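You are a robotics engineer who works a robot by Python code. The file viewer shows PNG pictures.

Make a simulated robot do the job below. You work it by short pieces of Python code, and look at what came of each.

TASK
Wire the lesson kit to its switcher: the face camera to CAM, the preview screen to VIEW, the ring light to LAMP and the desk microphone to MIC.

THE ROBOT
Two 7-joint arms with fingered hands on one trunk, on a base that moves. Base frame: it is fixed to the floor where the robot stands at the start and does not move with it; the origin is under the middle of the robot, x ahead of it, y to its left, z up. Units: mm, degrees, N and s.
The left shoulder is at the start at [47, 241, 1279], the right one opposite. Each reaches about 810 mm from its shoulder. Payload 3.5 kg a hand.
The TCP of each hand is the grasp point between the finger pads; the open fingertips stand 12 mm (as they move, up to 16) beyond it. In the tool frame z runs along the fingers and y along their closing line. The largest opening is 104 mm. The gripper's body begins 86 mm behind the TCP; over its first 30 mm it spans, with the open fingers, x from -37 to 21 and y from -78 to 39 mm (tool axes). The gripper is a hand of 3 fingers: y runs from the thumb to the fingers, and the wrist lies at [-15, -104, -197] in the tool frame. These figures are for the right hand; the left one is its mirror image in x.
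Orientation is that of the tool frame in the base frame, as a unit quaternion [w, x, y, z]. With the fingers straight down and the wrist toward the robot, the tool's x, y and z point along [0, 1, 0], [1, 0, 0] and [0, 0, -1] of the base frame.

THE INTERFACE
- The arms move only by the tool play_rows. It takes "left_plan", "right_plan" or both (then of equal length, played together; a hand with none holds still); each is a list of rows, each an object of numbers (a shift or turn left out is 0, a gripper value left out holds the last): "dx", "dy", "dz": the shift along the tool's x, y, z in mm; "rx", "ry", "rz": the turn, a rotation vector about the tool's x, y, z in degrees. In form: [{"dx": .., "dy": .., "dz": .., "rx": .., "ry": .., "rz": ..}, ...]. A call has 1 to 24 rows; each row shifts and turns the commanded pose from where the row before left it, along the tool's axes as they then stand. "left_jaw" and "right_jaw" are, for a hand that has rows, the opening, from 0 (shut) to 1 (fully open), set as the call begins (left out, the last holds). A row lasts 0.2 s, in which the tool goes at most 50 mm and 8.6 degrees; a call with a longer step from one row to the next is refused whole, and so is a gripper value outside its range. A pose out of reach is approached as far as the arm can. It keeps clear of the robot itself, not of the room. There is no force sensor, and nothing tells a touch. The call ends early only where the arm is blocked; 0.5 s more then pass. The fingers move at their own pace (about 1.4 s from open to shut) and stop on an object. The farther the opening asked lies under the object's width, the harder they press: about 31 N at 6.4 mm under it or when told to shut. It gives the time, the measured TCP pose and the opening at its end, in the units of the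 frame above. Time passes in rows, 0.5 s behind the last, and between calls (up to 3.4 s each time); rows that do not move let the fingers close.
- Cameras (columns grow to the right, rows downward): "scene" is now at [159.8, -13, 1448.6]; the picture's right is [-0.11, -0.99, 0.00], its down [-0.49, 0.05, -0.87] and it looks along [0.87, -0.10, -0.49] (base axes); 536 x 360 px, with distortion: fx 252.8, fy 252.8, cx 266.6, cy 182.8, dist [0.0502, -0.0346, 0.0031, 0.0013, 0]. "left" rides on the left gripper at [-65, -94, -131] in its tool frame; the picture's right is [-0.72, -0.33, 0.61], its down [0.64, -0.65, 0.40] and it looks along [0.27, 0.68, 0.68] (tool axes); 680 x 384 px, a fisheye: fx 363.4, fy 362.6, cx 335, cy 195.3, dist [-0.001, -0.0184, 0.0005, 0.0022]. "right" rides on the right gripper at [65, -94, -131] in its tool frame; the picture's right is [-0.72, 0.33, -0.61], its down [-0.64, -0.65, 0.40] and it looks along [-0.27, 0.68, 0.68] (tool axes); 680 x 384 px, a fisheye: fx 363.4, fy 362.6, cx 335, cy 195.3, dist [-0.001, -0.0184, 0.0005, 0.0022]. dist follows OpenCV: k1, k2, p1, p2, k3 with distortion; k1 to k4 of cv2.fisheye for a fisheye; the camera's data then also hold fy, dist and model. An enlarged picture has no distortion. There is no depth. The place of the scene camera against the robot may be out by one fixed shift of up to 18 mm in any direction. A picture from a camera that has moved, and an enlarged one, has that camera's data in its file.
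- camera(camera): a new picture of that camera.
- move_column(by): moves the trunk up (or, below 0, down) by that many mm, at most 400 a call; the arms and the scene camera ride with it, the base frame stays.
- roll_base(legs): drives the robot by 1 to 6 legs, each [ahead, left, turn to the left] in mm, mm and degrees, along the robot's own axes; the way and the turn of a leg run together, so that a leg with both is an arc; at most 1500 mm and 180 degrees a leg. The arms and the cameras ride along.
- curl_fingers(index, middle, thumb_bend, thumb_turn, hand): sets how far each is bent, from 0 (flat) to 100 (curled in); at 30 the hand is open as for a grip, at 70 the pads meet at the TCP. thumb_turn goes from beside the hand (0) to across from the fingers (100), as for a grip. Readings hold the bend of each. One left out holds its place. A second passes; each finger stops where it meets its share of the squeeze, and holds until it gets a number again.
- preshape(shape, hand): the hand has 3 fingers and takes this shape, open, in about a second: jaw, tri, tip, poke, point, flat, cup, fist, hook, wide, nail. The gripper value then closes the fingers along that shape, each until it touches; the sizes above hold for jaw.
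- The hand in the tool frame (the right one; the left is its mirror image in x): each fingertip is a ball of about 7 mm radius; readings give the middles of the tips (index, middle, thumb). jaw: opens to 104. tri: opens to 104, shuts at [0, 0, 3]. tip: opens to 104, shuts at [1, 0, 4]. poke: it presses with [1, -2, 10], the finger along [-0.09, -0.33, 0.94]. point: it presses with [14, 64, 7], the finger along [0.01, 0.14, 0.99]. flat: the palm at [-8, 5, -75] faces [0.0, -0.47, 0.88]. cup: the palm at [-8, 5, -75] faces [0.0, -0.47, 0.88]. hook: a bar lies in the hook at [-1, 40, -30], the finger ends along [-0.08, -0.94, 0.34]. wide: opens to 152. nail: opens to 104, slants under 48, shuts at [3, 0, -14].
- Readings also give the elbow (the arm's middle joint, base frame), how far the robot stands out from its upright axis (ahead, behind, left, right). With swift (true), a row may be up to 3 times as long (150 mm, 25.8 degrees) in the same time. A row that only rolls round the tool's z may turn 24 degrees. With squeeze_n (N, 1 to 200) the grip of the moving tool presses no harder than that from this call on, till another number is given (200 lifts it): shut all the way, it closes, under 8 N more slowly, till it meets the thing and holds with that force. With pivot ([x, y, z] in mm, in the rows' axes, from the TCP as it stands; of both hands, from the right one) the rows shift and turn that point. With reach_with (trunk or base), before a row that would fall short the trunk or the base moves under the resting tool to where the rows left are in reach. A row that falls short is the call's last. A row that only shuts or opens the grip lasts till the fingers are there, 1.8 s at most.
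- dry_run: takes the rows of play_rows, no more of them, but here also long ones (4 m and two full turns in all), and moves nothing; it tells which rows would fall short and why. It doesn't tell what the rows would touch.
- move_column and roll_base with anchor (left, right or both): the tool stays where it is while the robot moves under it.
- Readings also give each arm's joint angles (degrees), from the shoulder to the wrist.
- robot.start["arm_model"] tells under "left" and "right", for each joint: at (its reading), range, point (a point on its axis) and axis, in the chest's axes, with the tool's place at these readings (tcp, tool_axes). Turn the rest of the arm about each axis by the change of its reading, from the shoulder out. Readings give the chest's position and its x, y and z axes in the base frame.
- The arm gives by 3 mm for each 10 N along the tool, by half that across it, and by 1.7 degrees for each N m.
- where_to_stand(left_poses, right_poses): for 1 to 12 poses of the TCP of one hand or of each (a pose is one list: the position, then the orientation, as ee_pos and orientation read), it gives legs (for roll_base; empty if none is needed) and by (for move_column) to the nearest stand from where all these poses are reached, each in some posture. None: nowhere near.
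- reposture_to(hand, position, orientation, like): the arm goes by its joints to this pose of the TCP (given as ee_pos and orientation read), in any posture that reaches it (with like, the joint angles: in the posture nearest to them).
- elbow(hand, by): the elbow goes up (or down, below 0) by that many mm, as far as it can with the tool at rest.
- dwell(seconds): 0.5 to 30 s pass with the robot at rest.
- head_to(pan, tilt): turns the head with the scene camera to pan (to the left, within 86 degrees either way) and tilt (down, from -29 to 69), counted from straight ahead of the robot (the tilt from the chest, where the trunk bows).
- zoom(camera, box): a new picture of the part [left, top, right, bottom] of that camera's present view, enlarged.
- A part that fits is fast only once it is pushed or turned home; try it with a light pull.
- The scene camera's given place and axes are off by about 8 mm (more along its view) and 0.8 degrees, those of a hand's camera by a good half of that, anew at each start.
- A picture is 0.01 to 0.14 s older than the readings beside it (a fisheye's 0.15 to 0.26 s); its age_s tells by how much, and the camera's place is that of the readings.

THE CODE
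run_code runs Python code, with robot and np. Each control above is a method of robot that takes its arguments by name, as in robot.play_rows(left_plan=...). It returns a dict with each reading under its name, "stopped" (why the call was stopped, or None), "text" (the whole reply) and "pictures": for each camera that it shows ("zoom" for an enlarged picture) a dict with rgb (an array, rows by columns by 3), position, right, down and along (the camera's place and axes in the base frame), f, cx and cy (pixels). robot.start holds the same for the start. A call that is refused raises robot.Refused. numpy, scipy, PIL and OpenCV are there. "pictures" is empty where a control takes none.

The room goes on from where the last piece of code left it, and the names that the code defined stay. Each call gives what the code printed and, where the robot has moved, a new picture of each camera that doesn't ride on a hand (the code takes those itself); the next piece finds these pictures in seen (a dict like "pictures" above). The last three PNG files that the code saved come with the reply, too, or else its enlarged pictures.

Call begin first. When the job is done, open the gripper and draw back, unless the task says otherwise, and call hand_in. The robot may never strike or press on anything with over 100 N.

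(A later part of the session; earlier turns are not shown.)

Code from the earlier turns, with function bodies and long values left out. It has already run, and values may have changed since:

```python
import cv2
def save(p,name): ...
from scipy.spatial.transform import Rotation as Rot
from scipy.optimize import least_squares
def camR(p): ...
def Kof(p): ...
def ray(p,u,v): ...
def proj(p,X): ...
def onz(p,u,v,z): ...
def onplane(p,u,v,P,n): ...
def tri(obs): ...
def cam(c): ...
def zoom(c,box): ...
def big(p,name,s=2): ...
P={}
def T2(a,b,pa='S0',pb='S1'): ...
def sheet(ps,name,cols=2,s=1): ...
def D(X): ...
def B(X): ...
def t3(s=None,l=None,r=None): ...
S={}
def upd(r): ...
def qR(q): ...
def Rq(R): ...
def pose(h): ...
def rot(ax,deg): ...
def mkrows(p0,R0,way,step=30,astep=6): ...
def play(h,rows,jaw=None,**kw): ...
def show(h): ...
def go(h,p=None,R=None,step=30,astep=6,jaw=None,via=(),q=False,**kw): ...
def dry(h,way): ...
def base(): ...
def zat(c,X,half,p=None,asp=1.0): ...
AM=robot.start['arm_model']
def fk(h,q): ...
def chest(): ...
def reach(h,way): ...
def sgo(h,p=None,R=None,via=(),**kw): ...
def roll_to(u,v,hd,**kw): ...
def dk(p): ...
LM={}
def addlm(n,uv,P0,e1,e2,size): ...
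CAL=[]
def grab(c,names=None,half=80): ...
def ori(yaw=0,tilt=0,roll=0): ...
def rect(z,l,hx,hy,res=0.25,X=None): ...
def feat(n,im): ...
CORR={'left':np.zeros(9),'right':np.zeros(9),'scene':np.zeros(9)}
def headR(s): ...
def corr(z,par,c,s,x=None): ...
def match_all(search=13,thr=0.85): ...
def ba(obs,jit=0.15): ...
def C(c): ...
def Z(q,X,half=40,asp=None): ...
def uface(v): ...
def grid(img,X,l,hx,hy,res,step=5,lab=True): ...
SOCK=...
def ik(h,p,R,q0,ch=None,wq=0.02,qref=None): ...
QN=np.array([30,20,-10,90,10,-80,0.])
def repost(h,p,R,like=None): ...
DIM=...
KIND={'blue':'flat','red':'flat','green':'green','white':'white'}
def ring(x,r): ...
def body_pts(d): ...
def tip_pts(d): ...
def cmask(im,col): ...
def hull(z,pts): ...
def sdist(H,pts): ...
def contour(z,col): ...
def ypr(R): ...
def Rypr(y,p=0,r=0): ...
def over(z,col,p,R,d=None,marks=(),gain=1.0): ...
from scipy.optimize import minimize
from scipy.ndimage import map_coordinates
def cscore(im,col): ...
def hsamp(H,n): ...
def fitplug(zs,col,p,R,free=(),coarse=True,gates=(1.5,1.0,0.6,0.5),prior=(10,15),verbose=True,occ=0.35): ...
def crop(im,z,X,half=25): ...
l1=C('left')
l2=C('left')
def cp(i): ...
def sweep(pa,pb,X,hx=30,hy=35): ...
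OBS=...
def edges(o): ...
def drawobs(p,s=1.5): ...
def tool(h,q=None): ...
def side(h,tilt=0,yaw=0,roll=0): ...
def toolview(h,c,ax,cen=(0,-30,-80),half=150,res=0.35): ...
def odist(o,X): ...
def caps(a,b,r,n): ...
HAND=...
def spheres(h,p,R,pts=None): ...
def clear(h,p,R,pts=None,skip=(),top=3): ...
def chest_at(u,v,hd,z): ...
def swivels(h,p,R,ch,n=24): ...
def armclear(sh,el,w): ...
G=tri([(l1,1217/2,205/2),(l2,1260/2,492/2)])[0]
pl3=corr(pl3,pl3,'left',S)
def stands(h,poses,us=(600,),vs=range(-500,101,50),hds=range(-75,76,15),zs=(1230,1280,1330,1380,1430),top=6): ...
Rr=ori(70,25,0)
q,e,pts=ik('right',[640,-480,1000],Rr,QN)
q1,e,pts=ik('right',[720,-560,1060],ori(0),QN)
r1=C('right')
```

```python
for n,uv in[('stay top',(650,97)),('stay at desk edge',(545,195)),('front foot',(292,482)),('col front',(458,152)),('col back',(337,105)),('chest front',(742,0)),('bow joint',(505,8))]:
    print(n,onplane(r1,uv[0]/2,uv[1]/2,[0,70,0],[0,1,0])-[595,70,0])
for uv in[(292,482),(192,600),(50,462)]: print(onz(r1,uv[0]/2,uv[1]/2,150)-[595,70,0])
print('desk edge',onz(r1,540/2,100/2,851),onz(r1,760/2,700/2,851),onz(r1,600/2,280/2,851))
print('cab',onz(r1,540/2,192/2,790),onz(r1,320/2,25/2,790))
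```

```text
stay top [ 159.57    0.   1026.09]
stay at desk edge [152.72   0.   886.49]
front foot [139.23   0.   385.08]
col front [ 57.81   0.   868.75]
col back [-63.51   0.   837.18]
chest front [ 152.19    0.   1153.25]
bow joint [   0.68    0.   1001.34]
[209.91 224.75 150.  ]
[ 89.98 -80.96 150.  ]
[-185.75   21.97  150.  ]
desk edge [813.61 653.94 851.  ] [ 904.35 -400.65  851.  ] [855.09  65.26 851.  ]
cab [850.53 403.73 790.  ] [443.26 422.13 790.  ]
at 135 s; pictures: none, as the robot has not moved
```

```python
def goodq(h,p,R,ch=None,sw=None,n=8,seed=0):
    # a posture with joint margins; sw: wanted swivel angle (0 elbow up, 90 outward)
    rs=np.random.RandomState(seed); rng=np.array(AM[h]['range']); out=[]
    for i in range(n):
        q0=QN+(rs.randn(7)*[25,20,35,20,50,25,60] if i else 0)
        q,e,pts=ik(h,p,R,q0,ch)
        if e<1: out.append((min(np.min(q-rng[:,0]),np.min(rng[:,1]-q),30)-0.05*np.abs(q-QN).mean(),q,pts))
    out.sort(key=lambda a:-a[0]); return out[0][1:] if out else (None,None)
q,pts=goodq('right',[800,-300,950],ori(20,0,0)); print(q,pts[3],clear('right',[800,-300,950],ori(20,0,0),pts))
q,pts=goodq('right',[760,-330,1000],ori(10,0,0)); print(q,pts[3])
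repost('right',[760,-330,1000],ori(10,0,0),q)
q,pts=goodq('left',[930,480,1120],ori(10,0,0)); print(q,pts[3])
repost('left',[930,480,1120],ori(10,0,0),q)
roll_to(635,85,-30)
upd(robot.move_column(by=-90)); base(); show('left'); show('right')
upd(robot.head_to(pan=55,tilt=42))
```

```text
[-44.67  19.66  31.58 129.17  55.62 -59.88 -35.29] [ 435.3  -285.19 1164.04] [(121, 'poster', 'fing'), (124, 'desk', 'fing'), (136, 'desk', 'thumb')]
[-37.8    1.34  53.07 137.62  58.19 -80.94 -41.42] [ 442.43 -199.65 1130.99]
right tcp [ 761.61 -329.24  999.7 ] y [0.98 0.18 0.  ] z [ 0. -0. -1.] w 20.9 elbow [ 434.13 -210.66 1139.6 ] wrist [ 661.07 -362.44 1196.27] q [-39.6, 2.7, 51.9, 137.7, 58.7, -78.6, -40.2]
[ -7.27  36.37  30.12 136.93  40.26 -98.42  16.46] [ 610.9   501.17 1137.93]
left tcp [ 930.01  479.76 1120.1 ] y [0.98 0.18 0.  ] z [ 0. -0. -1.] w 20.1 elbow [ 601.84  515.36 1152.2 ] wrist [ 824.88  476.67 1317.05] q [-10.4, 41.0, 29.8, 136.9, 42.6, -94.9, 20.8]
base [631.06  84.29] hd -30.4 chest [ 640.68   79.42 1373.2 ] bow 1.9 out [393.0, 240.0, 521.0, 485.0] travel [-467.0, 287.0]
base [630.97  84.26] hd -30.4 chest [ 653.77   72.26 1281.4 ] bow 4.3 out [393.0, 261.0, 528.0, 482.0] travel [-377.0, 377.0]
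left tcp [1129.99  271.45 1030.7 ] y [ 0.94 -0.34 -0.  ] z [-0. -0. -1.] w 20.1 elbow [ 865.27  476.97 1070.6 ] wrist [1037.52  321.06 1227.77] q [-12.8, 42.4, 33.3, 139.4, 45.0, -93.6, 22.4]
right tcp [ 578.72 -345.95  911.9 ] y [ 0.94 -0.34  0.  ] z [ 0. -0. -1.] w 20.9 elbow [ 288.99 -114.63 1128.9 ] wrist [ 475.2  -324.52 1108.56] q [-57.5, 16.1, 45.9, 138.7, 63.9, -56.6, -30.0]
at 146 s; pictures: scene
```

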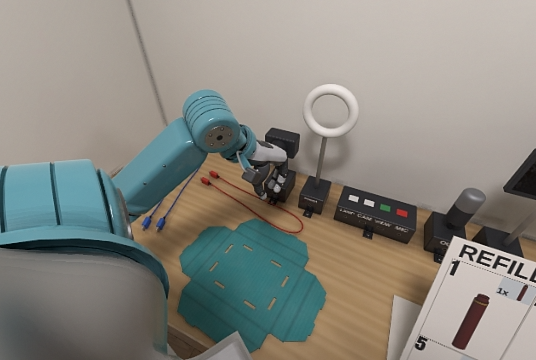

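```python
upd(robot.preshape(shape='tip',hand='left')); print(S['left_fingertips'],S['left_bend'],S['left_width'])
for j in(0.35,0.2,0.1):
    play('left',[dict(dx=0)],jaw=j); print(j,S['left_fingertips'],S['left_bend'],S['left_width'])
play('left',[dict(dx=0)],jaw=0.2)
sgo('left',[1240,560,930],ori(-10,0,0),via=[([1200,480,1000],ori(-10,0,0))])
upd(robot.dwell(seconds=0.5))
l=C('left'); s=C('scene'); zs=Z(s,[1275,545,862],50); zl=Z(l,[1275,545,862],50)
sheet([zl,zs,l],'a.png',3)
```

```text
[[-2.2, 57.9, 3.2], [10.5, -3.2, -42.9], [-0.5, -58.7, 2.1]] [31.0, 90.0, 33.0, 98.0] 99.4
0.35 [[-0.3, 24.5, 4.0], [8.7, -4.9, -47.4], [0.3, -25.9, 3.7]] [56.0, 93.0, 57.0, 100.0] 33.5
0.2 [[-0.4, 17.4, 4.0], [8.7, -4.9, -47.4], [0.1, -18.6, 2.7]] [60.0, 93.0, 62.0, 100.0] 19.1
0.1 [[-1.0, 12.2, 3.9], [8.7, -4.9, -47.4], [-0.1, -13.1, 3.8]] [66.0, 93.0, 66.0, 100.0] 9.6
left tcp [1239.37  560.01  930.3 ] y [ 0.98 -0.18  0.  ] z [ 0.   -0.01 -1.  ] w 19.4 elbow [ 879.36  496.07 1095.5 ] wrist [1139.01  594.1  1126.81] q [-13.0, 47.7, 52.2, 74.0, 60.0, -67.5, -28.5]
at 155 s; pictures: scene
```

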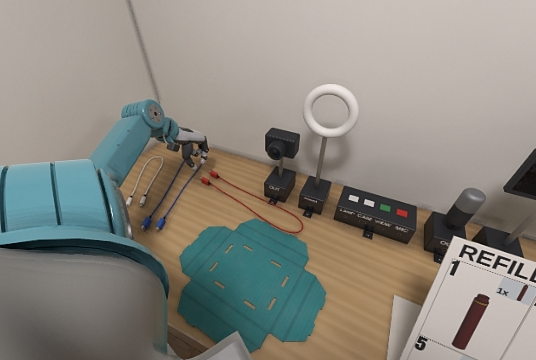

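```python
def blobs(z,col,zc,minmm=60):
    m=(cscore(z['rgb'],col)>0.5).astype(np.uint8); dist=abs((zc-z['position'][2])/z['along'][2]); 
    o,d=ray(z,z['rgb'].shape[1]/2,z['rgb'].shape[0]/2); dist=(zc-o[2])/d[2]; s=dist/z['f']
    k=max(3,int(7/s)); m=cv2.morphologyEx(m,cv2.MORPH_OPEN,cv2.getStructuringElement(cv2.MORPH_ELLIPSE,(k,k)))
    n,lab,st,cen=cv2.connectedComponentsWithStats(m); out=[]
    for i in range(1,n):
        if st[i,4]*s*s>minmm:
            yy,xx=np.nonzero(lab==i); pts=np.array([onz(z,a,b,zc) for a,b in zip(xx[::37],yy[::37])]); c=pts.mean(0); w,V=np.linalg.eigh(np.cov((pts-c)[:,:2].T))
            out.append((c,np.degrees(np.arctan2(V[1,1],V[0,1]))%180))
    return out
bl=blobs(zl,'red',861); print(bl)
RED=[]
for c,a in bl:
    R0=Rypr(78,0,90); RED.append(fitplug([zl,zs],'red',c+R0[:,0]*14,R0))
im=zl; 
for p,R,d in RED: im=dict(im,rgb=over(im,'red',p,R))
im2=zs
for p,R,d in RED: im2=dict(im2,rgb=over(im2,'red',p,R))
sheet([im,im2],'a.png',2); big(l,'b.png',1.5)
```

```text
[(array([1281.39,  541.7 ,  861.  ]), np.float64(64.39793922117875)), (array([1242.01,  547.81,  861.  ]), np.float64(71.60683651815745))]
red p [1279.67  555.67  865.05] ypr [87.5  -7.43 83.18] n [59, 89] rms [0.22, 0.35] {}
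red p [1243.62  563.12  861.44] ypr [ 91.61 -17.21  87.83] n [91, 62] rms [0.16, 0.29] {}
at 155 s; pictures: a.png, b.png
```

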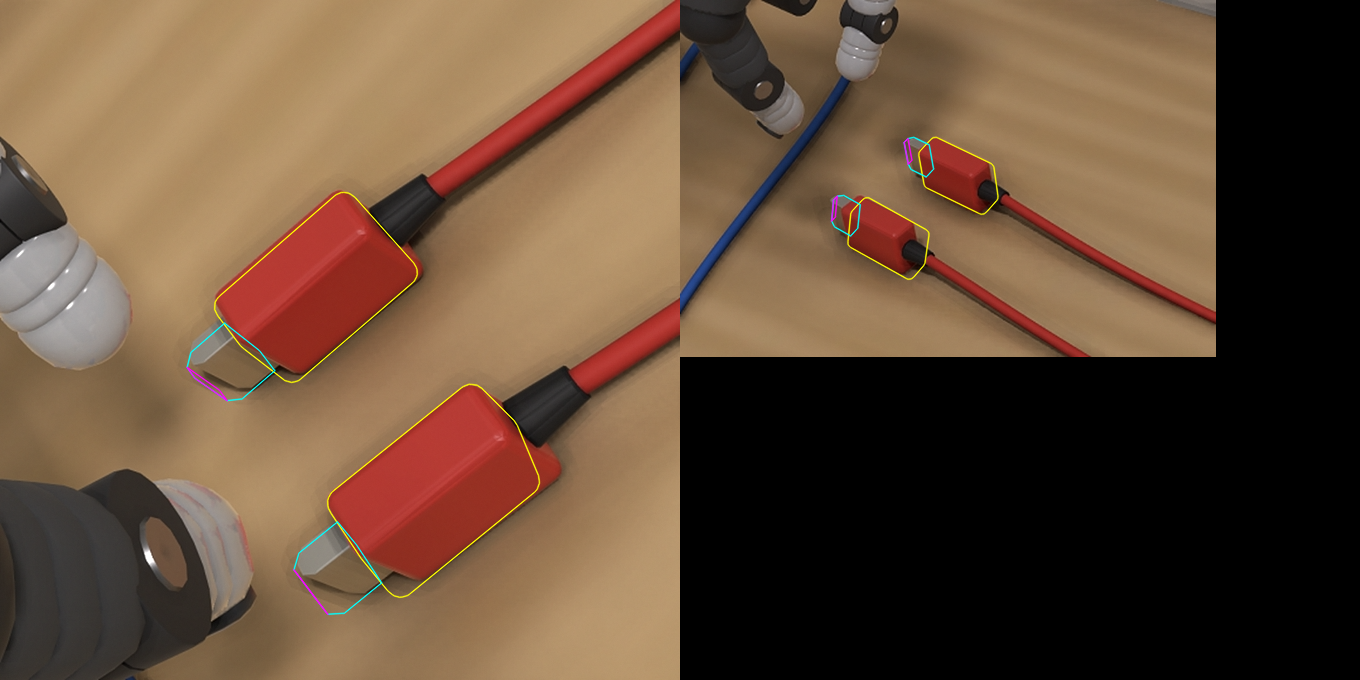

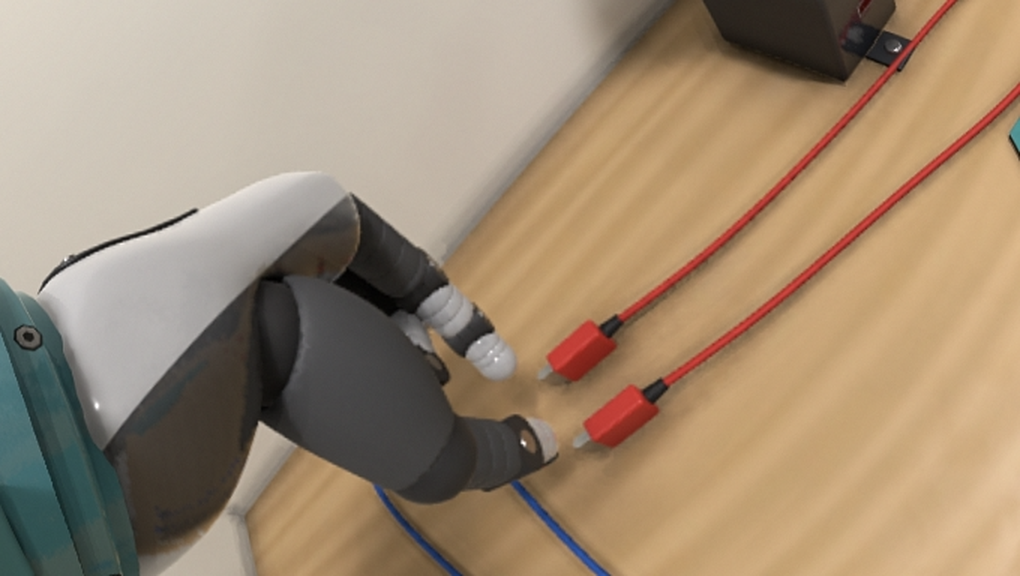

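```python
for pan,tilt in[(55,42),(25,45),(70,55)]:
    upd(robot.head_to(pan=pan,tilt=tilt)); print(grab('scene',half=95))
upd(robot.head_to(pan=55,tilt=42))
CORR0={k:v.copy() for k,v in CORR.items()}; LM0={n:l['X'].copy() for n,l in LM.items()}
def resid(obs,i):
    c=CAL[i]; out=[]
    for n,j,o,d,mx in obs:
        if j==i:
            z=c['z'][n]; zc=corr(z,c['p'],c['cam'],c['S']); Rw=camR(zc)@camR(z).T; dd=Rw@d; oo=zc['position']; w=LM[n]['X']-oo; out.append(w-dd*(w@dd))
    return np.array(out)
obs=match_all(12,0.88)
for i in range(len(CAL)-4,len(CAL)): r_=resid(obs,i); print(i,len(r_),r_.mean(0),r_.std(0))
print('shift in chest frame'); e=ba(obs)
_h=headR
headR=lambda s: np.eye(3)
print('shift in world frame'); e=ba(obs)
```

```text
(21, 9)
(23, 9)
(22, 10)
21 22 [-0.37 -0.09  0.07] [0.11 0.07 0.07]
22 20 [-0.46 -2.14 -0.6 ] [0.17 0.14 0.34]
23 23 [-0.4  -2.17 -0.49] [0.24 0.17 0.41]
24 15 [-0.59 -2.06 -0.33] [0.26 0.11 0.39]
shift in chest frame
left [ 1.6  -2.37 -4.07 -0.3  -0.17  0.31 -0.    0.    0.  ] sd [0.35 0.32 0.27 0.04 0.04 0.03] n 82 med 0.07 max 0.23
right [-4.09  0.8  -0.14 -0.45  0.35 -0.85  0.   -0.   -0.  ] sd [0.31 0.31 0.29 0.03 0.04 0.03] n 94 med 0.05 max 0.31
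scene [  4.62  -2.7   13.71  -0.34  -0.45  -0.32  -1.26   0.19 -11.17] sd [0.23 0.44 0.5  0.03 0.03 0.03] n 171 med 0.05 max 0.22
jit [0.6  0.89 0.88 0.07 0.11 0.06]
shift in world frame
left [ 1.97 -2.02 -4.61 -0.28 -0.19  0.32 -0.   -0.    0.  ] sd [0.38 0.32 0.28 0.04 0.04 0.03] n 82 med 0.07 max 0.17
right [-4.27  1.14 -0.78 -0.44  0.36 -0.83 -0.   -0.   -0.  ] sd [0.32 0.34 0.3  0.03 0.04 0.03] n 94 med 0.05 max 0.25
scene [  5.04  -3.5   14.71  -0.32  -0.42  -0.31  -4.19   0.74 -10.43] sd [0.26 0.42 0.52 0.03 0.03 0.03] n 171 med 0.05 max 0.21
jit [0.69 0.86 0.75 0.07 0.12 0.04]
at 161 s; pictures: scene, 448_zoom.png, 449_zoom.png, 450_zoom.png
```

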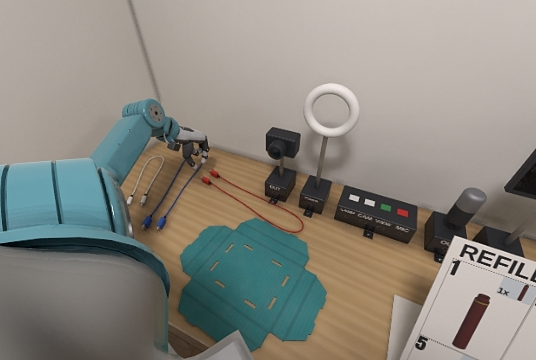

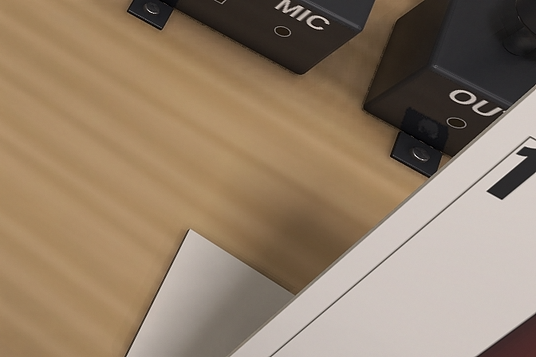

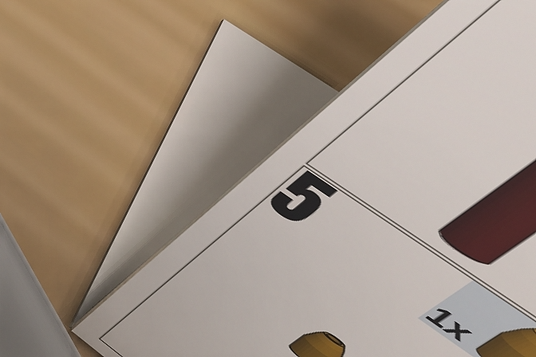

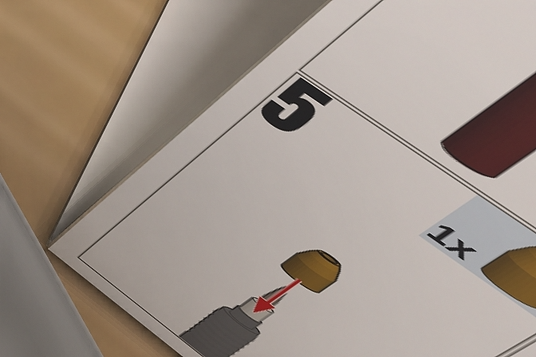

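```python
print(max(np.abs(LM[n]['X']-LM0[n]).max() for n in LM))
l=C('left'); s=C('scene'); zs=Z(s,[1262,545,862],45); zl=Z(l,[1262,545,862],50)
RED=[]
for c,a in blobs(zl,'red',861):
    R0=Rypr(80,0,90); RED.append(fitplug([zl,zs],'red',c+R0[:,0]*14,R0,prior=(10,5)))
    RED[-1]=fitplug([zl,zs],'red',*RED[-1][:2],coarse=False)
def overall(z,col,L,**k):
    for p,R,*_ in L: z=dict(z,rgb=over(z,col,p,R,**k))
    return z['rgb']
sheet([overall(zl,'red',RED),overall(zs,'red',RED),(cscore(zl['rgb'],'red')*255).astype(np.uint8)],'a.png',2)
```

```text
0.5139507437368138
red p [1281.57  555.47  861.67] ypr [85.51 -2.82 86.88] n [81, 95] rms [0.28, 0.29] {}
red p [1281.56  555.46  861.68] ypr [85.53 -2.87 86.8 ] n [82, 95] rms [0.28, 0.28] {}
red p [1244.11  562.6   860.18] ypr [86.13 -8.1  88.79] n [98, 79] rms [0.14, 0.39] {}
red p [1244.1   562.6   860.19] ypr [86.14 -8.13 88.79] n [98, 79] rms [0.14, 0.39] {}
at 161 s; pictures: a.png
```

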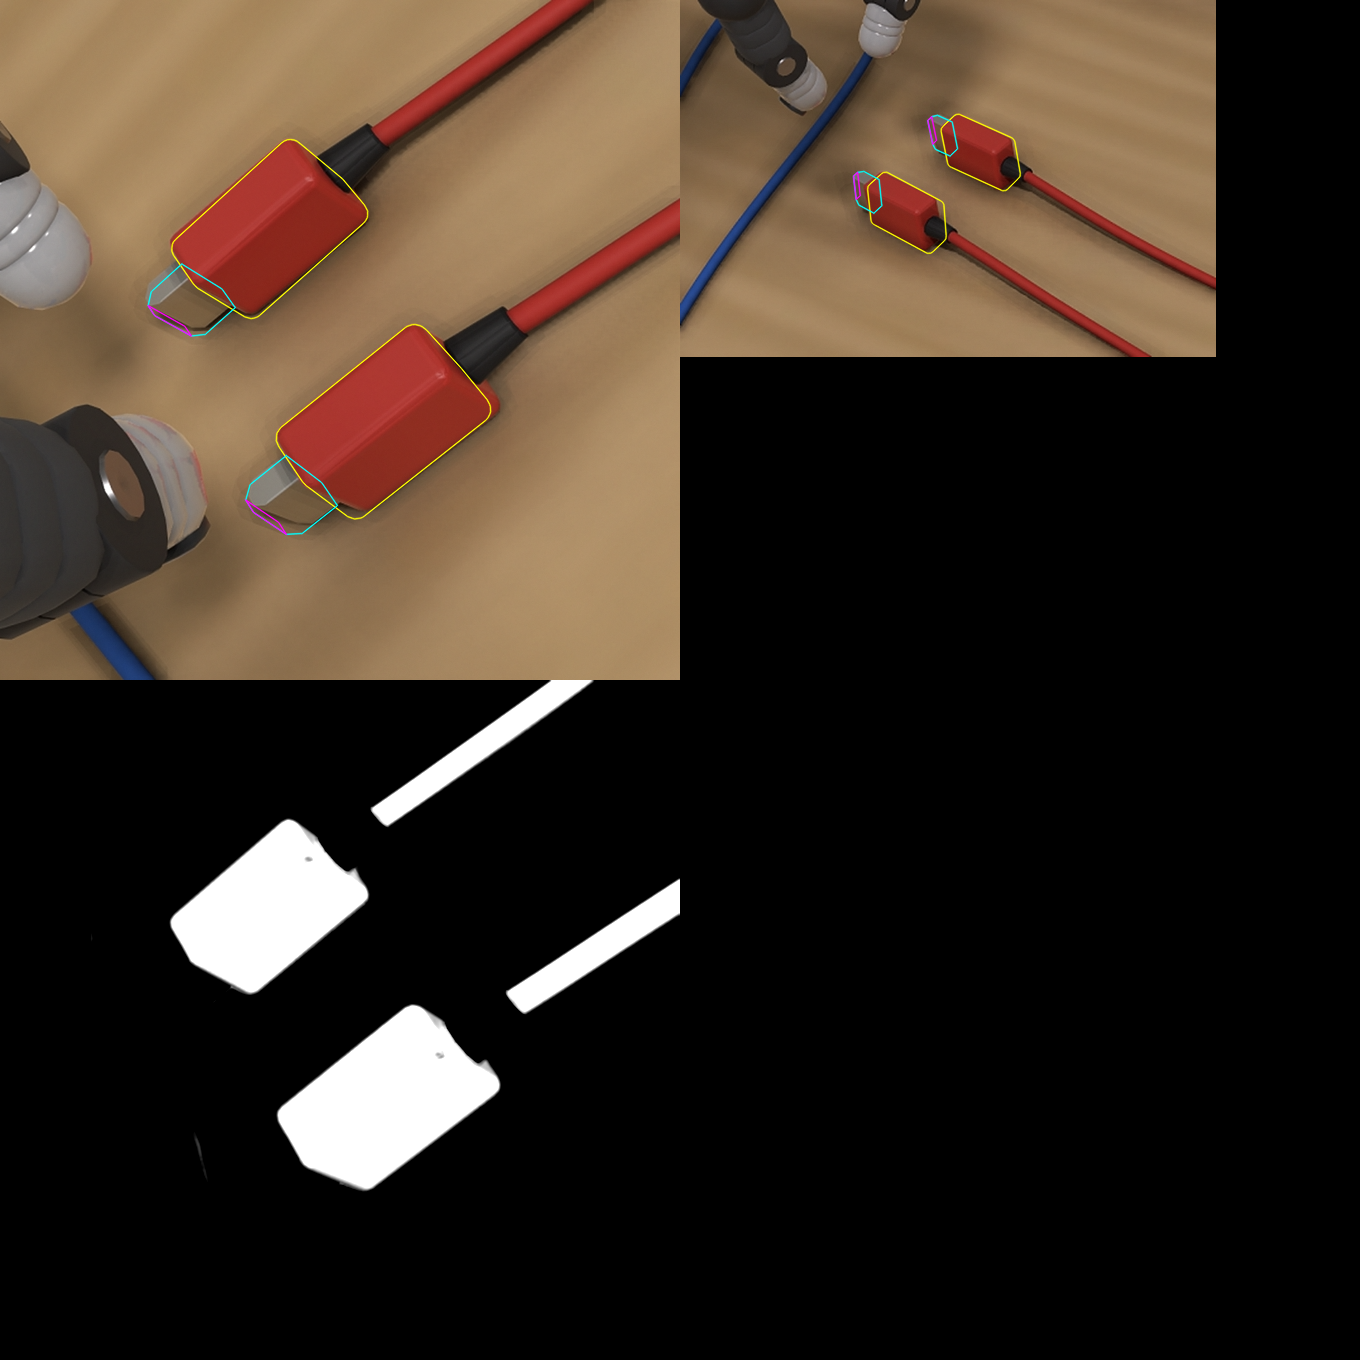

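```python
def shiftcam(z,d): return dict(z,position=z['position']+d)
def fitplug(zs,col,p,R,free=(),coarse=True,gates=(1.5,1.0,0.6,0.5),prior=(10,15),verbose=True,occ=0.35,vs=1.5,skip=None):
    # views after the first may shift (prior vs mm); returns pose in the frame of the first view
    d=dict(DIM[KIND[col]]); p=np.array(p,float); rnd='D' in d; nv=len(zs); nf=len(free)
    Sc=[cscore(z['rgb'],col) for z in zs]; sc=[np.linalg.norm(p-z['position'])/z['f'] for z in zs]
    x=np.concatenate([np.zeros(6),[d[k] for k in free],np.zeros(3*(nv-1))]); pw=np.array([1/prior[0]]*3+[30 if rnd else 1/prior[1]]+[1/prior[1]]*2)
    def un(x):
        dd=dict(d); dd.update(zip(free,x[6:6+nf])); return p+x[:3],R@Rot.from_rotvec(np.radians(x[3:6])).as_matrix(),dd
    def views(x): return [zs[0]]+[shiftcam(z,o) for z,o in zip(zs[1:],x[6+nf:].reshape(-1,3))]
    if coarse:
        sm=[cv2.resize(s_,None,fx=s/0.3,fy=s/0.3,interpolation=cv2.INTER_AREA)-occ for s_,s in zip(Sc,sc)]; bp=body_pts(d)
        def cost(y):
            a,b,_=un(np.concatenate([y*[1,1,1,3,3,3],x[6:]])); W=a+bp@b.T; t=0
            for z,m,s in zip(zs,sm,sc):
                H=(hull(z,W)+.5)*[m.shape[1]/z['rgb'].shape[1],m.shape[0]/z['rgb'].shape[0]]-.5; k=np.zeros(m.shape,np.uint8)
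                cv2.fillConvexPoly(k,np.round(H*16).astype(np.int32),255,cv2.LINE_AA,4); t-=(k*m).sum()/255*0.09
            return t+3*np.sum((y*[1,1,1,3,3,3]*pw)**2)
        y=np.zeros(6)
        for st in(4,1.5):
            y=minimize(cost,y,method='Nelder-Mead',options=dict(initial_simplex=np.vstack([y,y+st*np.eye(6)]),maxfev=450,xatol=.05,fatol=.05)).x
        x[:6]=y*[1,1,1,3,3,3]
    for g in (2.0,)+tuple(gates):
        a,b,dd=un(x); W=a+body_pts(dd)@b.T; cc=[]
        for iv,(z,s_,s) in enumerate(zip(views(x),Sc,sc)):
            pt,nn=hsamp(hull(z,W),120); m=max(g/s,2.5); t=np.arange(-m-1.5,m+1.51,0.25)
            Q=pt[:,None]+nn[:,None]*t[None,:,None]; pr=map_coordinates(s_,[Q[...,1],Q[...,0]],order=1,mode='nearest')
            gr=pr[:,:-12]-pr[:,12:]; k=gr.argmax(1); mx=gr.max(1); ok=(mx>0.2)&(k>0)&(k<gr.shape[1]-1)
            if skip is not None: ok&=~skip(z,pt,a)
            w=np.clip(gr-0.8*mx[:,None],0,None); tt=(w*t[6:-6]).sum(1)/(w.sum(1)+1e-9)
            cc.append((pt+nn*tt[:,None])[ok])
        def dist(x):
            a,b,dd=un(x); W=a+body_pts(dd)@b.T
            return [sdist(hull(z,W),c)*s if len(c) else np.zeros(0) for z,c,s in zip(views(x),cc,sc)]
        f=lambda x: np.concatenate(dist(x)+[x[:6]*pw*0.3,x[6+nf:]/vs*0.3])
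        def J(x,h=0.02): return np.stack([(f(x+h*e)-f(x-h*e))/(2*h) for e in np.eye(len(x))],1)
        n_=sum(len(c) for c in cc)
        def loss(zz):
            r=np.empty((3,len(zz))); r[0]=np.log1p(zz); r[1]=1/(1+zz); r[2]=-r[1]**2; r[0,n_:]=zz[n_:]; r[1,n_:]=1; r[2,n_:]=0; return r
        x=least_squares(f,x,jac=J,loss=loss,f_scale=g/3,max_nfev=15).x
    a,b,dd=un(x); es=dist(x); fitplug.views=views(x)
    if verbose: print(col,'p',a,'ypr',ypr(b),'n',[len(e) for e in es],'rms',[round(float(np.sqrt(np.mean(e**2))),2) if len(e) else None for e in es],'shift',x[6+nf:],{k:round(float(dd[k]),2) for k in free})
    return a,b,dd
for i in range(2): RED[i]=fitplug([zl,zs],'red',RED[i][0],Rypr(80,0,90),coarse=False)
sheet([overall(zl,'red',RED),overall(fitplug.views[1],'red',RED)],'a.png',2)
for i in range(2): fitplug([zl],'red',RED[i][0],RED[i][1],coarse=False); fitplug([zl,zs],'red',RED[i][0],RED[i][1],coarse=False,free=('L','W','T'))
print(tool('left')[0],pose('left')[0])
```

```text
red p [1284.13  555.49  859.42] ypr [81.86 -0.52 88.13] n [110, 107] rms [0.07, 0.14] shift [-0.29 -2.25  0.61] {}
red p [1244.57  561.58  859.29] ypr [81.72 -0.45 88.6 ] n [109, 107] rms [0.06, 0.17] shift [-0.44 -2.43  0.67] {}
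red p [1284.53  555.59  858.87] ypr [81.81 -0.41 88.78] n [110] rms [0.06] shift [] {}
red p [1282.39  554.91  861.76] ypr [81.7  -0.3  88.96] n [110, 108] rms [0.06, 0.05] shift [ 0.55 -0.45  0.19] {'L': 27.63, 'W': 20.14, 'T': 10.99}
red p [1244.86  561.68  858.77] ypr [81.65 -0.34 89.16] n [109] rms [0.05] shift [] {}
red p [1243.38  560.97  861.49] ypr [81.51 -0.08 89.28] n [109, 107] rms [0.05, 0.07] shift [ 0.76 -0.62  0.1 ] {'L': 27.67, 'W': 19.99, 'T': 11.0}
[1239.6   557.92  929.55] [1239.13  559.74  930.4 ]
at 161 s; pictures: a.png
```

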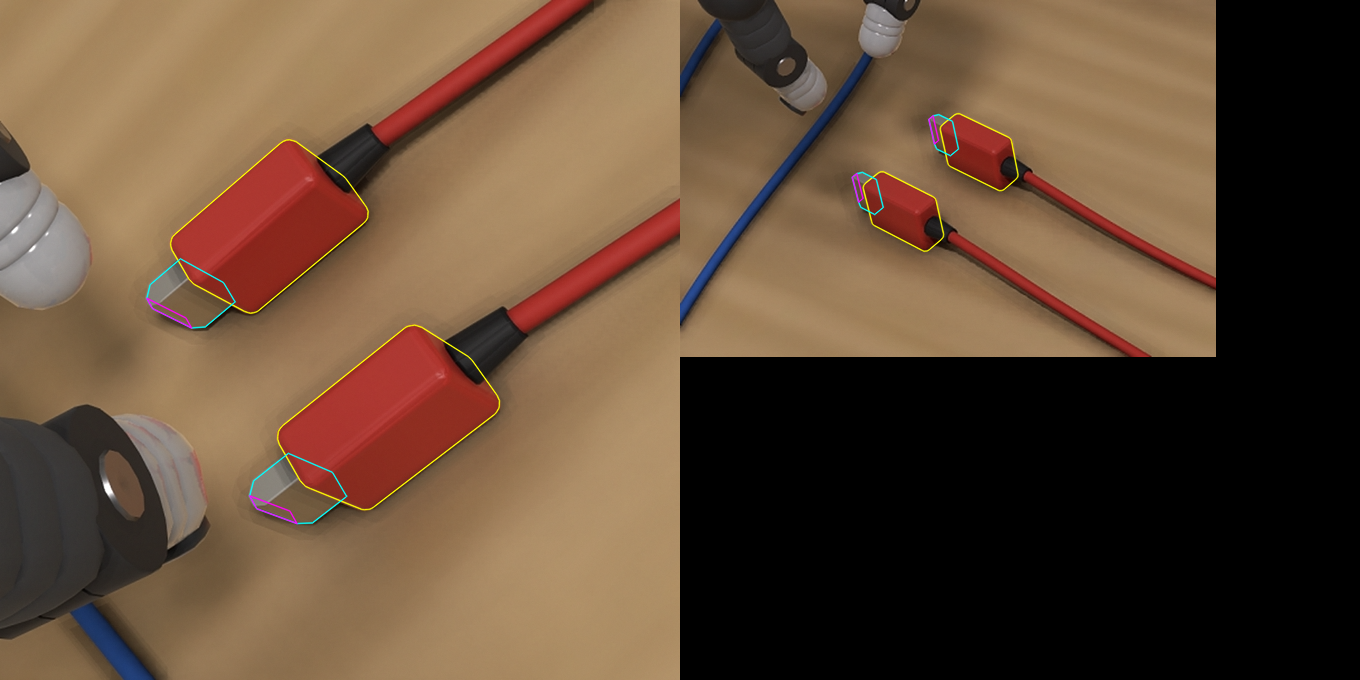

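```python
DIM['flat'].update(L=27.7,W=20.1,T=11.0,r=2.2); ZD=851.6
for i in range(2): RED[i]=fitplug([zl,zs],'red',RED[i][0],RED[i][1],coarse=False)
p,R,_=RED[1]; yaw=ypr(R)[0]; c=p-R[:,0]*14; n=rot('z',yaw)@[0,-1,0]
Rh=side('left',0,yaw)
st=c-17*n; st[2]=ZD+23.5
sgo('left',st+[0,0,25],Rh,jaw=0.5); upd(robot.dwell(seconds=0.5)); print(S['left_fingertips'])
sgo('left',st,Rh,step=8)
l=C('left'); a1=Z(l,c,45)
sgo('left',st-24*n,Rh,step=4)
l=C('left'); a2=Z(l,c,45)
sgo('left',st-20*n+[0,0,45],Rh,step=10)
upd(robot.dwell(seconds=0.5))
l=C('left'); a3=Z(l,c,45); s=C('scene'); zs=Z(s,c,60)
sheet([a1,a2,a3,zs],'a.png',2)
```

```text
red p [1282.69  555.    861.36] ypr [81.57 -0.13 89.15] n [110, 108] rms [0.06, 0.05] shift [ 0.52 -0.64  0.15] {}
red p [1243.54  561.04  861.18] ypr [81.53 -0.1  89.14] n [109, 107] rms [0.05, 0.07] shift [ 0.51 -0.95  0.28] {}
left tcp [1224.75  547.79  901.8 ] y [ 0.99 -0.15 -0.  ] z [-0.    0.01 -1.  ] w 49.5 elbow [ 860.91  487.52 1079.1 ] wrist [1124.09  576.62 1099.  ] q [-14.5, 42.9, 51.2, 77.7, 56.5, -64.5, -25.9]
[[0.5, 33.6, 4.0], [8.7, -4.9, -47.4], [-0.4, -34.2, 3.9]]
left tcp [1224.61  550.75  874.3 ] y [ 0.99 -0.14  0.  ] z [ 0.   -0.01 -1.  ] w 50.5 elbow [ 864.42  480.26 1073.6 ] wrist [1123.79  581.69 1071.1 ] q [-12.7, 41.8, 49.4, 72.7, 57.5, -61.0, -29.9]
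left tcp [1201.19  552.28  873.4 ] y [ 0.99 -0.15 -0.  ] z [-0.    0.01 -1.  ] w 50.6 elbow [ 837.71  482.18 1068.8 ] wrist [1100.8   581.99 1070.6 ] q [-17.5, 38.8, 52.7, 78.4, 57.8, -62.0, -29.8]
left tcp [1203.05  553.48  920.7 ] y [ 0.99 -0.14 -0.  ] z [-0. -0. -1.] w 50.6 elbow [ 842.91  494.46 1082.  ] wrist [1103.04  584.01 1117.97] q [-19.4, 41.7, 56.3, 83.4, 58.5, -67.9, -24.6]
at 167 s; pictures: scene, a.png
```

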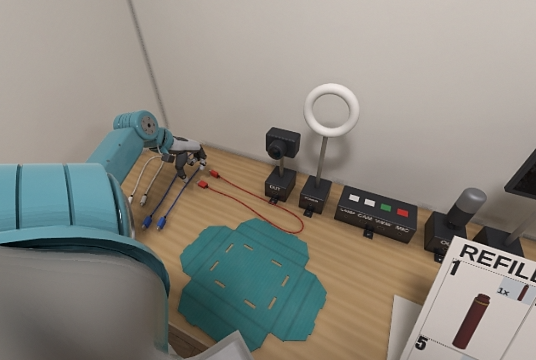

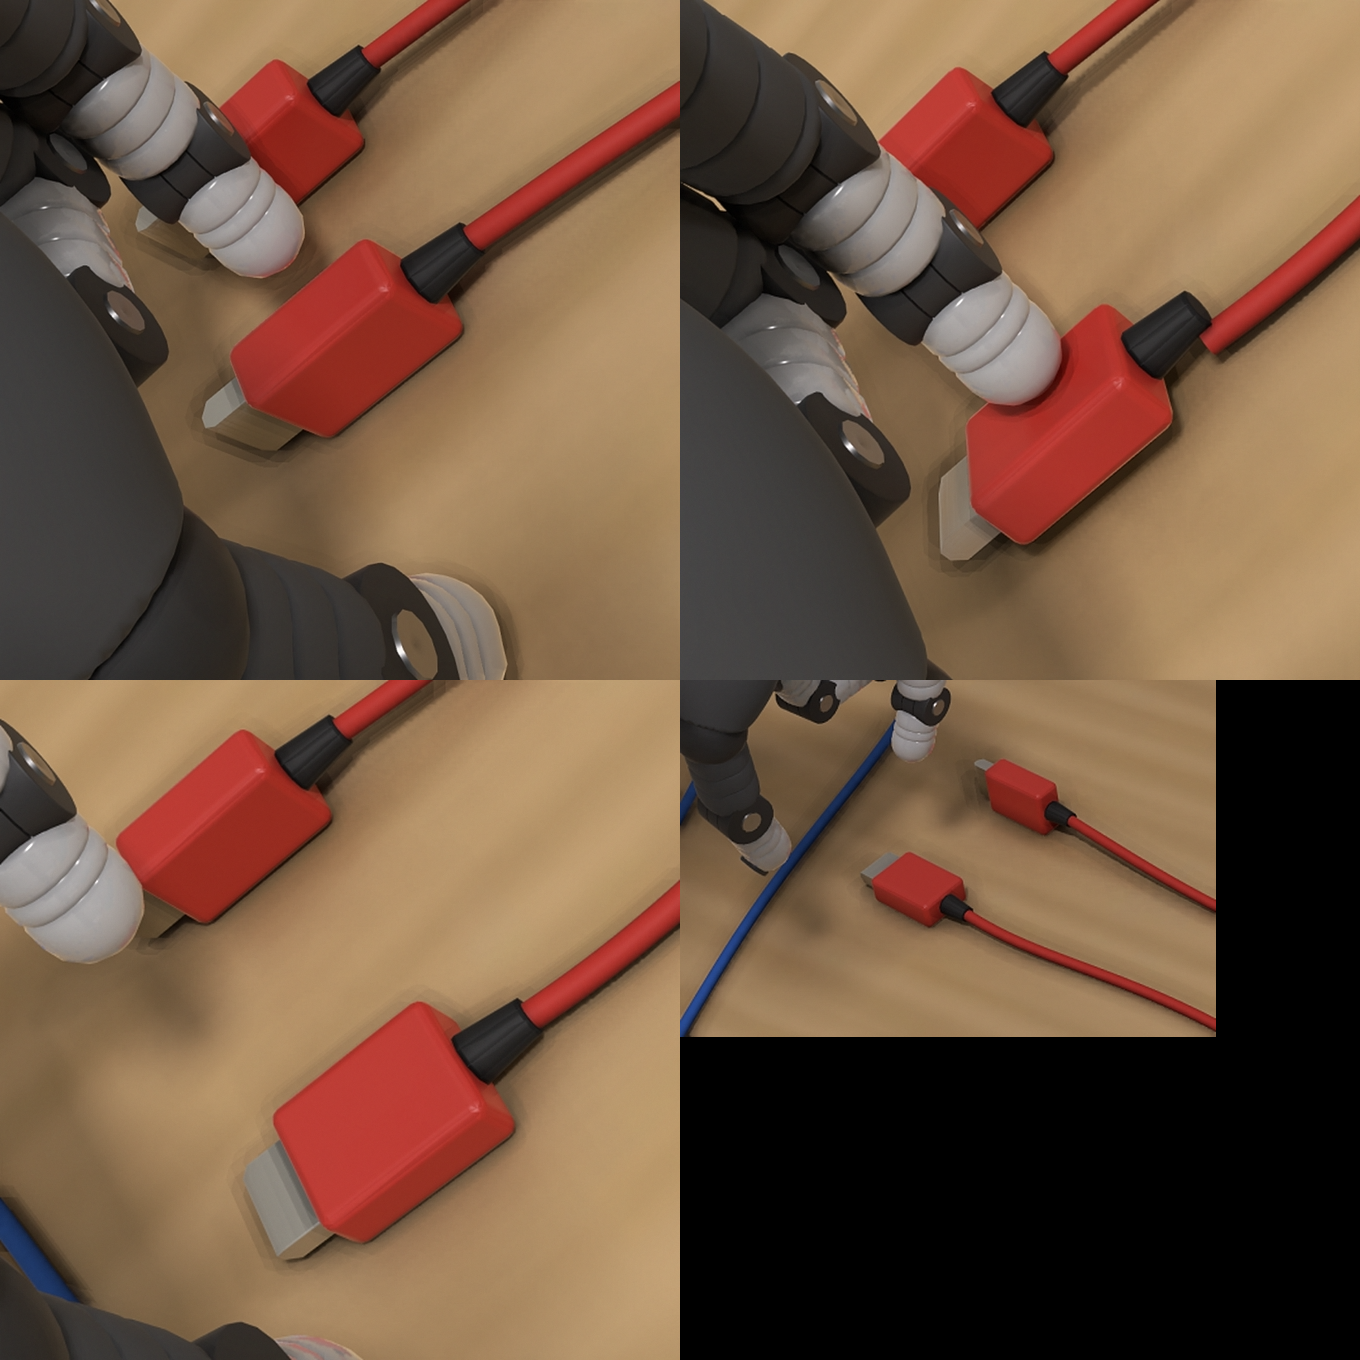

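```python
def settle(t=0.5): upd(robot.dwell(seconds=t))
def pgo(h,p,R=None,via=(),step=30,astep=6,jaw=None,fix=1,tol=0.6,check=True,q=False,**kw):
    # go by the camera-derived tool pose, then mend what is left
    p=np.array(p,float)
    if check and not reach(h,list(via)+[(p,R)]): raise RuntimeError('not in reach')
    p0,R0=tool(h)
    if R is None: R=R0
    r=play(h,mkrows(p0,R0,list(via)+[(p,R)],step,astep),jaw,**kw)
    for i in range(fix+1):
        settle(); p0,R0=tool(h); e=p-p0; ea=np.degrees(Rot.from_matrix(R@R0.T).as_rotvec())
        if r.get('stopped') or i==fix or (np.linalg.norm(e)<tol and np.linalg.norm(ea)<0.4) or np.linalg.norm(e)>8: break
        r=play(h,mkrows(p0,R0,[(p,R)],step,astep))
    if not q: print(h,'at',p0,'err',e,ea,'w',S[h+'_width'],'elbow',D(S[h+'_elbow']).round(),'q',np.round(S[h+'_joint angles']))
    return p0,R0
def tipover(h,pl,sgn,Rh=None,jaw=0.5,push=24):
    # sgn +1: push along the hand's +y with the thumb; -1: along -y with the index
    p,R=pl[:2]; c=p-R[:,0]*14; Rh=side(h,0,ypr(R)[0]) if Rh is None else Rh; n=Rh[:,1]*sgn
    st=c+n*(jaw*100/2+8.5-16); st[2]=ZD+23.5
    pgo(h,st+[0,0,25],Rh,jaw=jaw); pgo(h,st,Rh,step=8,fix=0); pgo(h,st+push*n,Rh,step=4,fix=0); pgo(h,st+(push-4)*n+[0,0,45],Rh,step=10,fix=0)
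tipover('left',RED[0],+1)
sgo('left',[1225,575,925],side('left',10,80)); settle()
l=C('left'); s=C('scene'); zl=Z(l,[1262,545,860],60); zs=Z(s,[1262,545,860],55)
RED=[]
for c,a in blobs(zl,'red',858):
    R0=Rypr(80,0,0); c[2]=ZD+5.5; RED.append(fitplug([zl,zs],'red',c+R0[:,0]*14,R0,prior=(10,8)))
sheet([overall(zl,'red',RED),overall(zs,'red',RED)],'a.png',2)
```

```text
left at [1297.33  537.64  899.69] err [0.62 0.95 0.41] [ 0.13  0.23 -0.14] w 50.6 elbow [ 930.  473. 1102.] q [  3.  51.  36.  58.  57. -59. -29.]
left at [1298.5   538.51  875.71] err [-0.55  0.08 -0.61] [-0.37  0.1  -0.07] w 50.6 elbow [ 939.  465. 1103.] q [  6.  50.  34.  53.  57. -56. -32.]
left at [1321.35  535.49  874.54] err [ 0.34 -0.42  0.56] [-0.15 -0.49  0.01] w 50.6 elbow [ 970.  447. 1115.] q [ 17.  52.  28.  43.  56. -55. -36.]
left at [1318.57  534.78  919.13] err [-0.84  0.87  0.97] [0.11 0.17 0.54] w 50.6 elbow [ 953.  468. 1122.] q [ 10.  54.  32.  54.  57. -61. -30.]
left tcp [1225.39  575.83  926.4 ] y [ 0.99 -0.17  0.  ] z [ 0.03  0.17 -0.99] w 50.6 elbow [ 856.01  498.96 1093.7 ] wrist [1119.72  574.88 1123.08] q [-18.7, 44.7, 52.6, 82.4, 51.6, -63.1, -25.3]
red p [1288.49  552.29  866.2 ] ypr [ 90.98 -11.88   8.17] n [69, 86] rms [0.33, 0.36] shift [-1.19  1.05 -0.03] {}
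red p [1226.95  563.35  855.6 ] ypr [81.66 -0.28  0.52] n [110, 110] rms [0.06, 0.08] shift [-1.34 -1.45 -0.24] {}
at 177 s; pictures: scene, a.png
```

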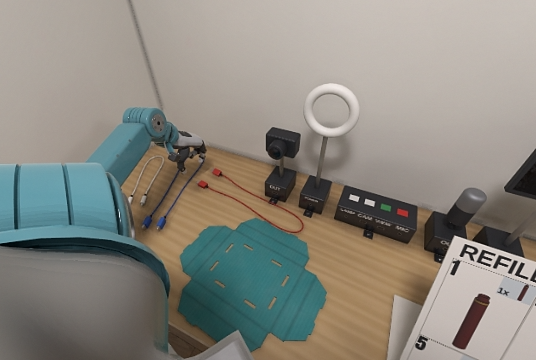

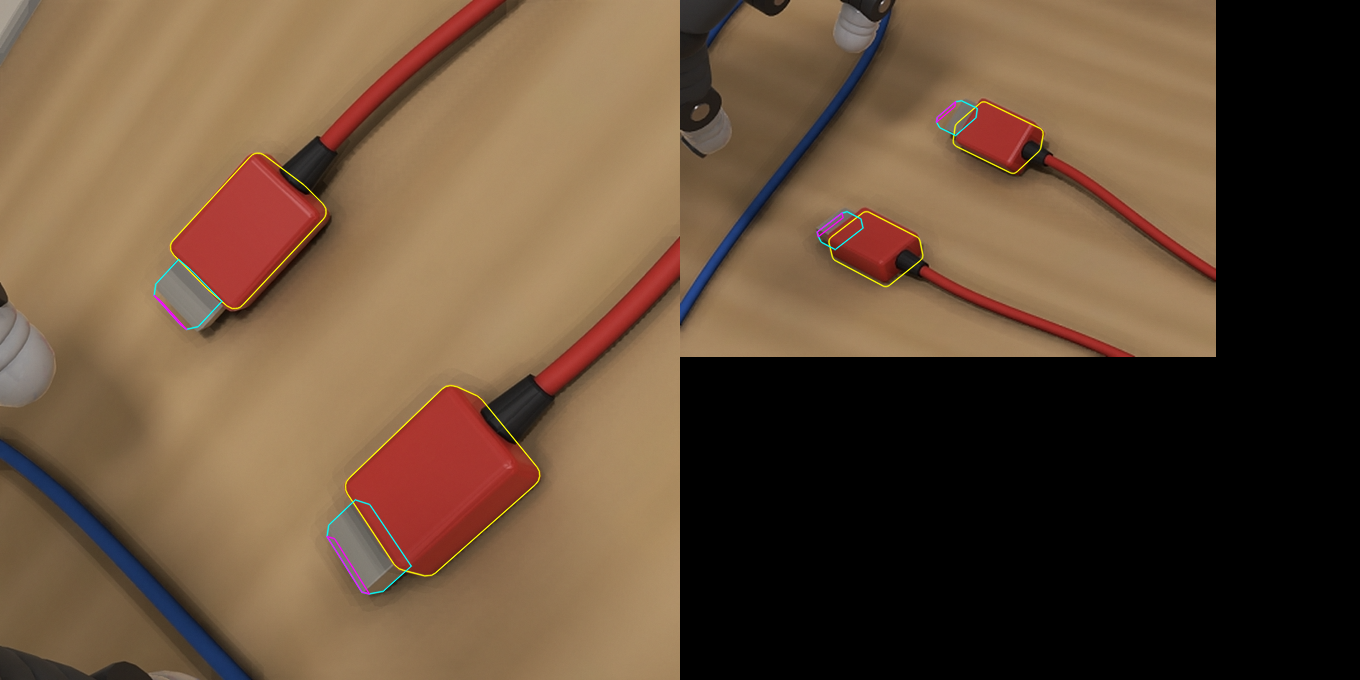

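```python
def fitrest(z,col,c,yaw,roll=0,zc=None):
    d=DIM[KIND[col]]; hz=(d['D']/2 if 'D' in d else (d['T']/2 if roll==0 else d['W']/2)); zc=ZD+hz if zc is None else zc
    Sc=cscore(z['rgb'],col); s=np.linalg.norm(np.array([c[0],c[1],zc])-z['position'])/z['f']; m=cv2.resize(Sc,None,fx=s/0.2,fy=s/0.2,interpolation=cv2.INTER_AREA)-0.45; bp=body_pts(d)
    def un(y): R=Rypr(yaw+3*y[2],0,roll); return np.array([c[0]+y[0],c[1]+y[1],zc])+R[:,0]*d['L']/2,R
    def cost(y):
        a,b=un(y); H=(hull(z,a+bp@b.T)+.5)*[m.shape[1]/Sc.shape[1],m.shape[0]/Sc.shape[0]]-.5; k=np.zeros(m.shape,np.uint8)
        cv2.fillConvexPoly(k,np.round(H*16).astype(np.int32),255,cv2.LINE_AA,4); return -(k*m).sum()/255*0.04
    y=np.zeros(3)
    for st in(4,1): y=minimize(cost,y,method='Nelder-Mead',options=dict(initial_simplex=np.vstack([y,y+st*np.eye(3)]),maxfev=300,xatol=.02,fatol=.02)).x
    a,b=un(y); print(col,'rest',a,ypr(b)[0].round(1)); return a,b
RED=[fitrest(zl,'red',c,80) for c,a in blobs(zl,'red',858)]
for r_ in RED: fitplug([zl],'red',*r_,coarse=False); fitrest(zs,'red',r_[0]-r_[1][:,0]*14,80)
def grasp_pose(h,pl,back,tilt,dz=11.0):
    p,R=pl[:2]; yaw=ypr(R)[0]; Rh=side(h,tilt,yaw); ax=rot('z',yaw)@[1,0,0]
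    g=p-ax*back-Rh[:,2]*3.7; g[2]=ZD+dz
    return g,Rh
g,Rh=grasp_pose('left',RED[1],16,20); print(g)
pgo('left',g+[0,0,22],Rh,jaw=0.32)
l=C('left'); a1=Z(l,g,45); r_=fitrest(a1,'red',RED[1][0]-RED[1][1][:,0]*14,81.5); print(S['left_fingertips'])
g,Rh=grasp_pose('left',r_,16,20)
pgo('left',g,Rh,step=6)
l=C('left'); a2=Z(l,g,45); s=C('scene'); zs=Z(s,g,45)
sheet([a1,a2,zs],'a.png',2)
```

```text
red rest [1295.78  554.04  857.1 ] 83.6
red rest [1226.05  562.99  857.1 ] 81.6
red p [1291.92  553.01  860.83] ypr [ 82.91  -1.54 -26.6 ] n [111] rms [0.1] shift [] {}
red rest [1297.26  557.44  857.1 ] 83.6
red p [1226.73  563.28  856.05] ypr [82.06 -1.18  1.69] n [110] rms [0.06] shift [] {}
red rest [1227.39  563.84  857.1 ] 81.4
[1223.54  545.91  862.6 ]
left at [1222.74  546.3   884.32] err [ 0.8  -0.39  0.28] [-0.   -0.1  -0.17] w 32.3 elbow [ 835.  474. 1060.] q [-18.  38.  43.  91.  32. -57. -15.]
red rest [1226.12  564.18  857.1 ] 80.9
[[-0.3, 23.4, 3.9], [8.7, -4.9, -47.4], [-0.6, -24.6, 3.7]]
left at [1222.97  546.27  862.09] err [0.41 0.87 0.51] [ 0.08 -0.21  0.18] w 32.3 elbow [ 833.  470. 1055.] q [-17.  37.  42.  87.  32. -53. -17.]
at 182 s; pictures: scene, a.png
```

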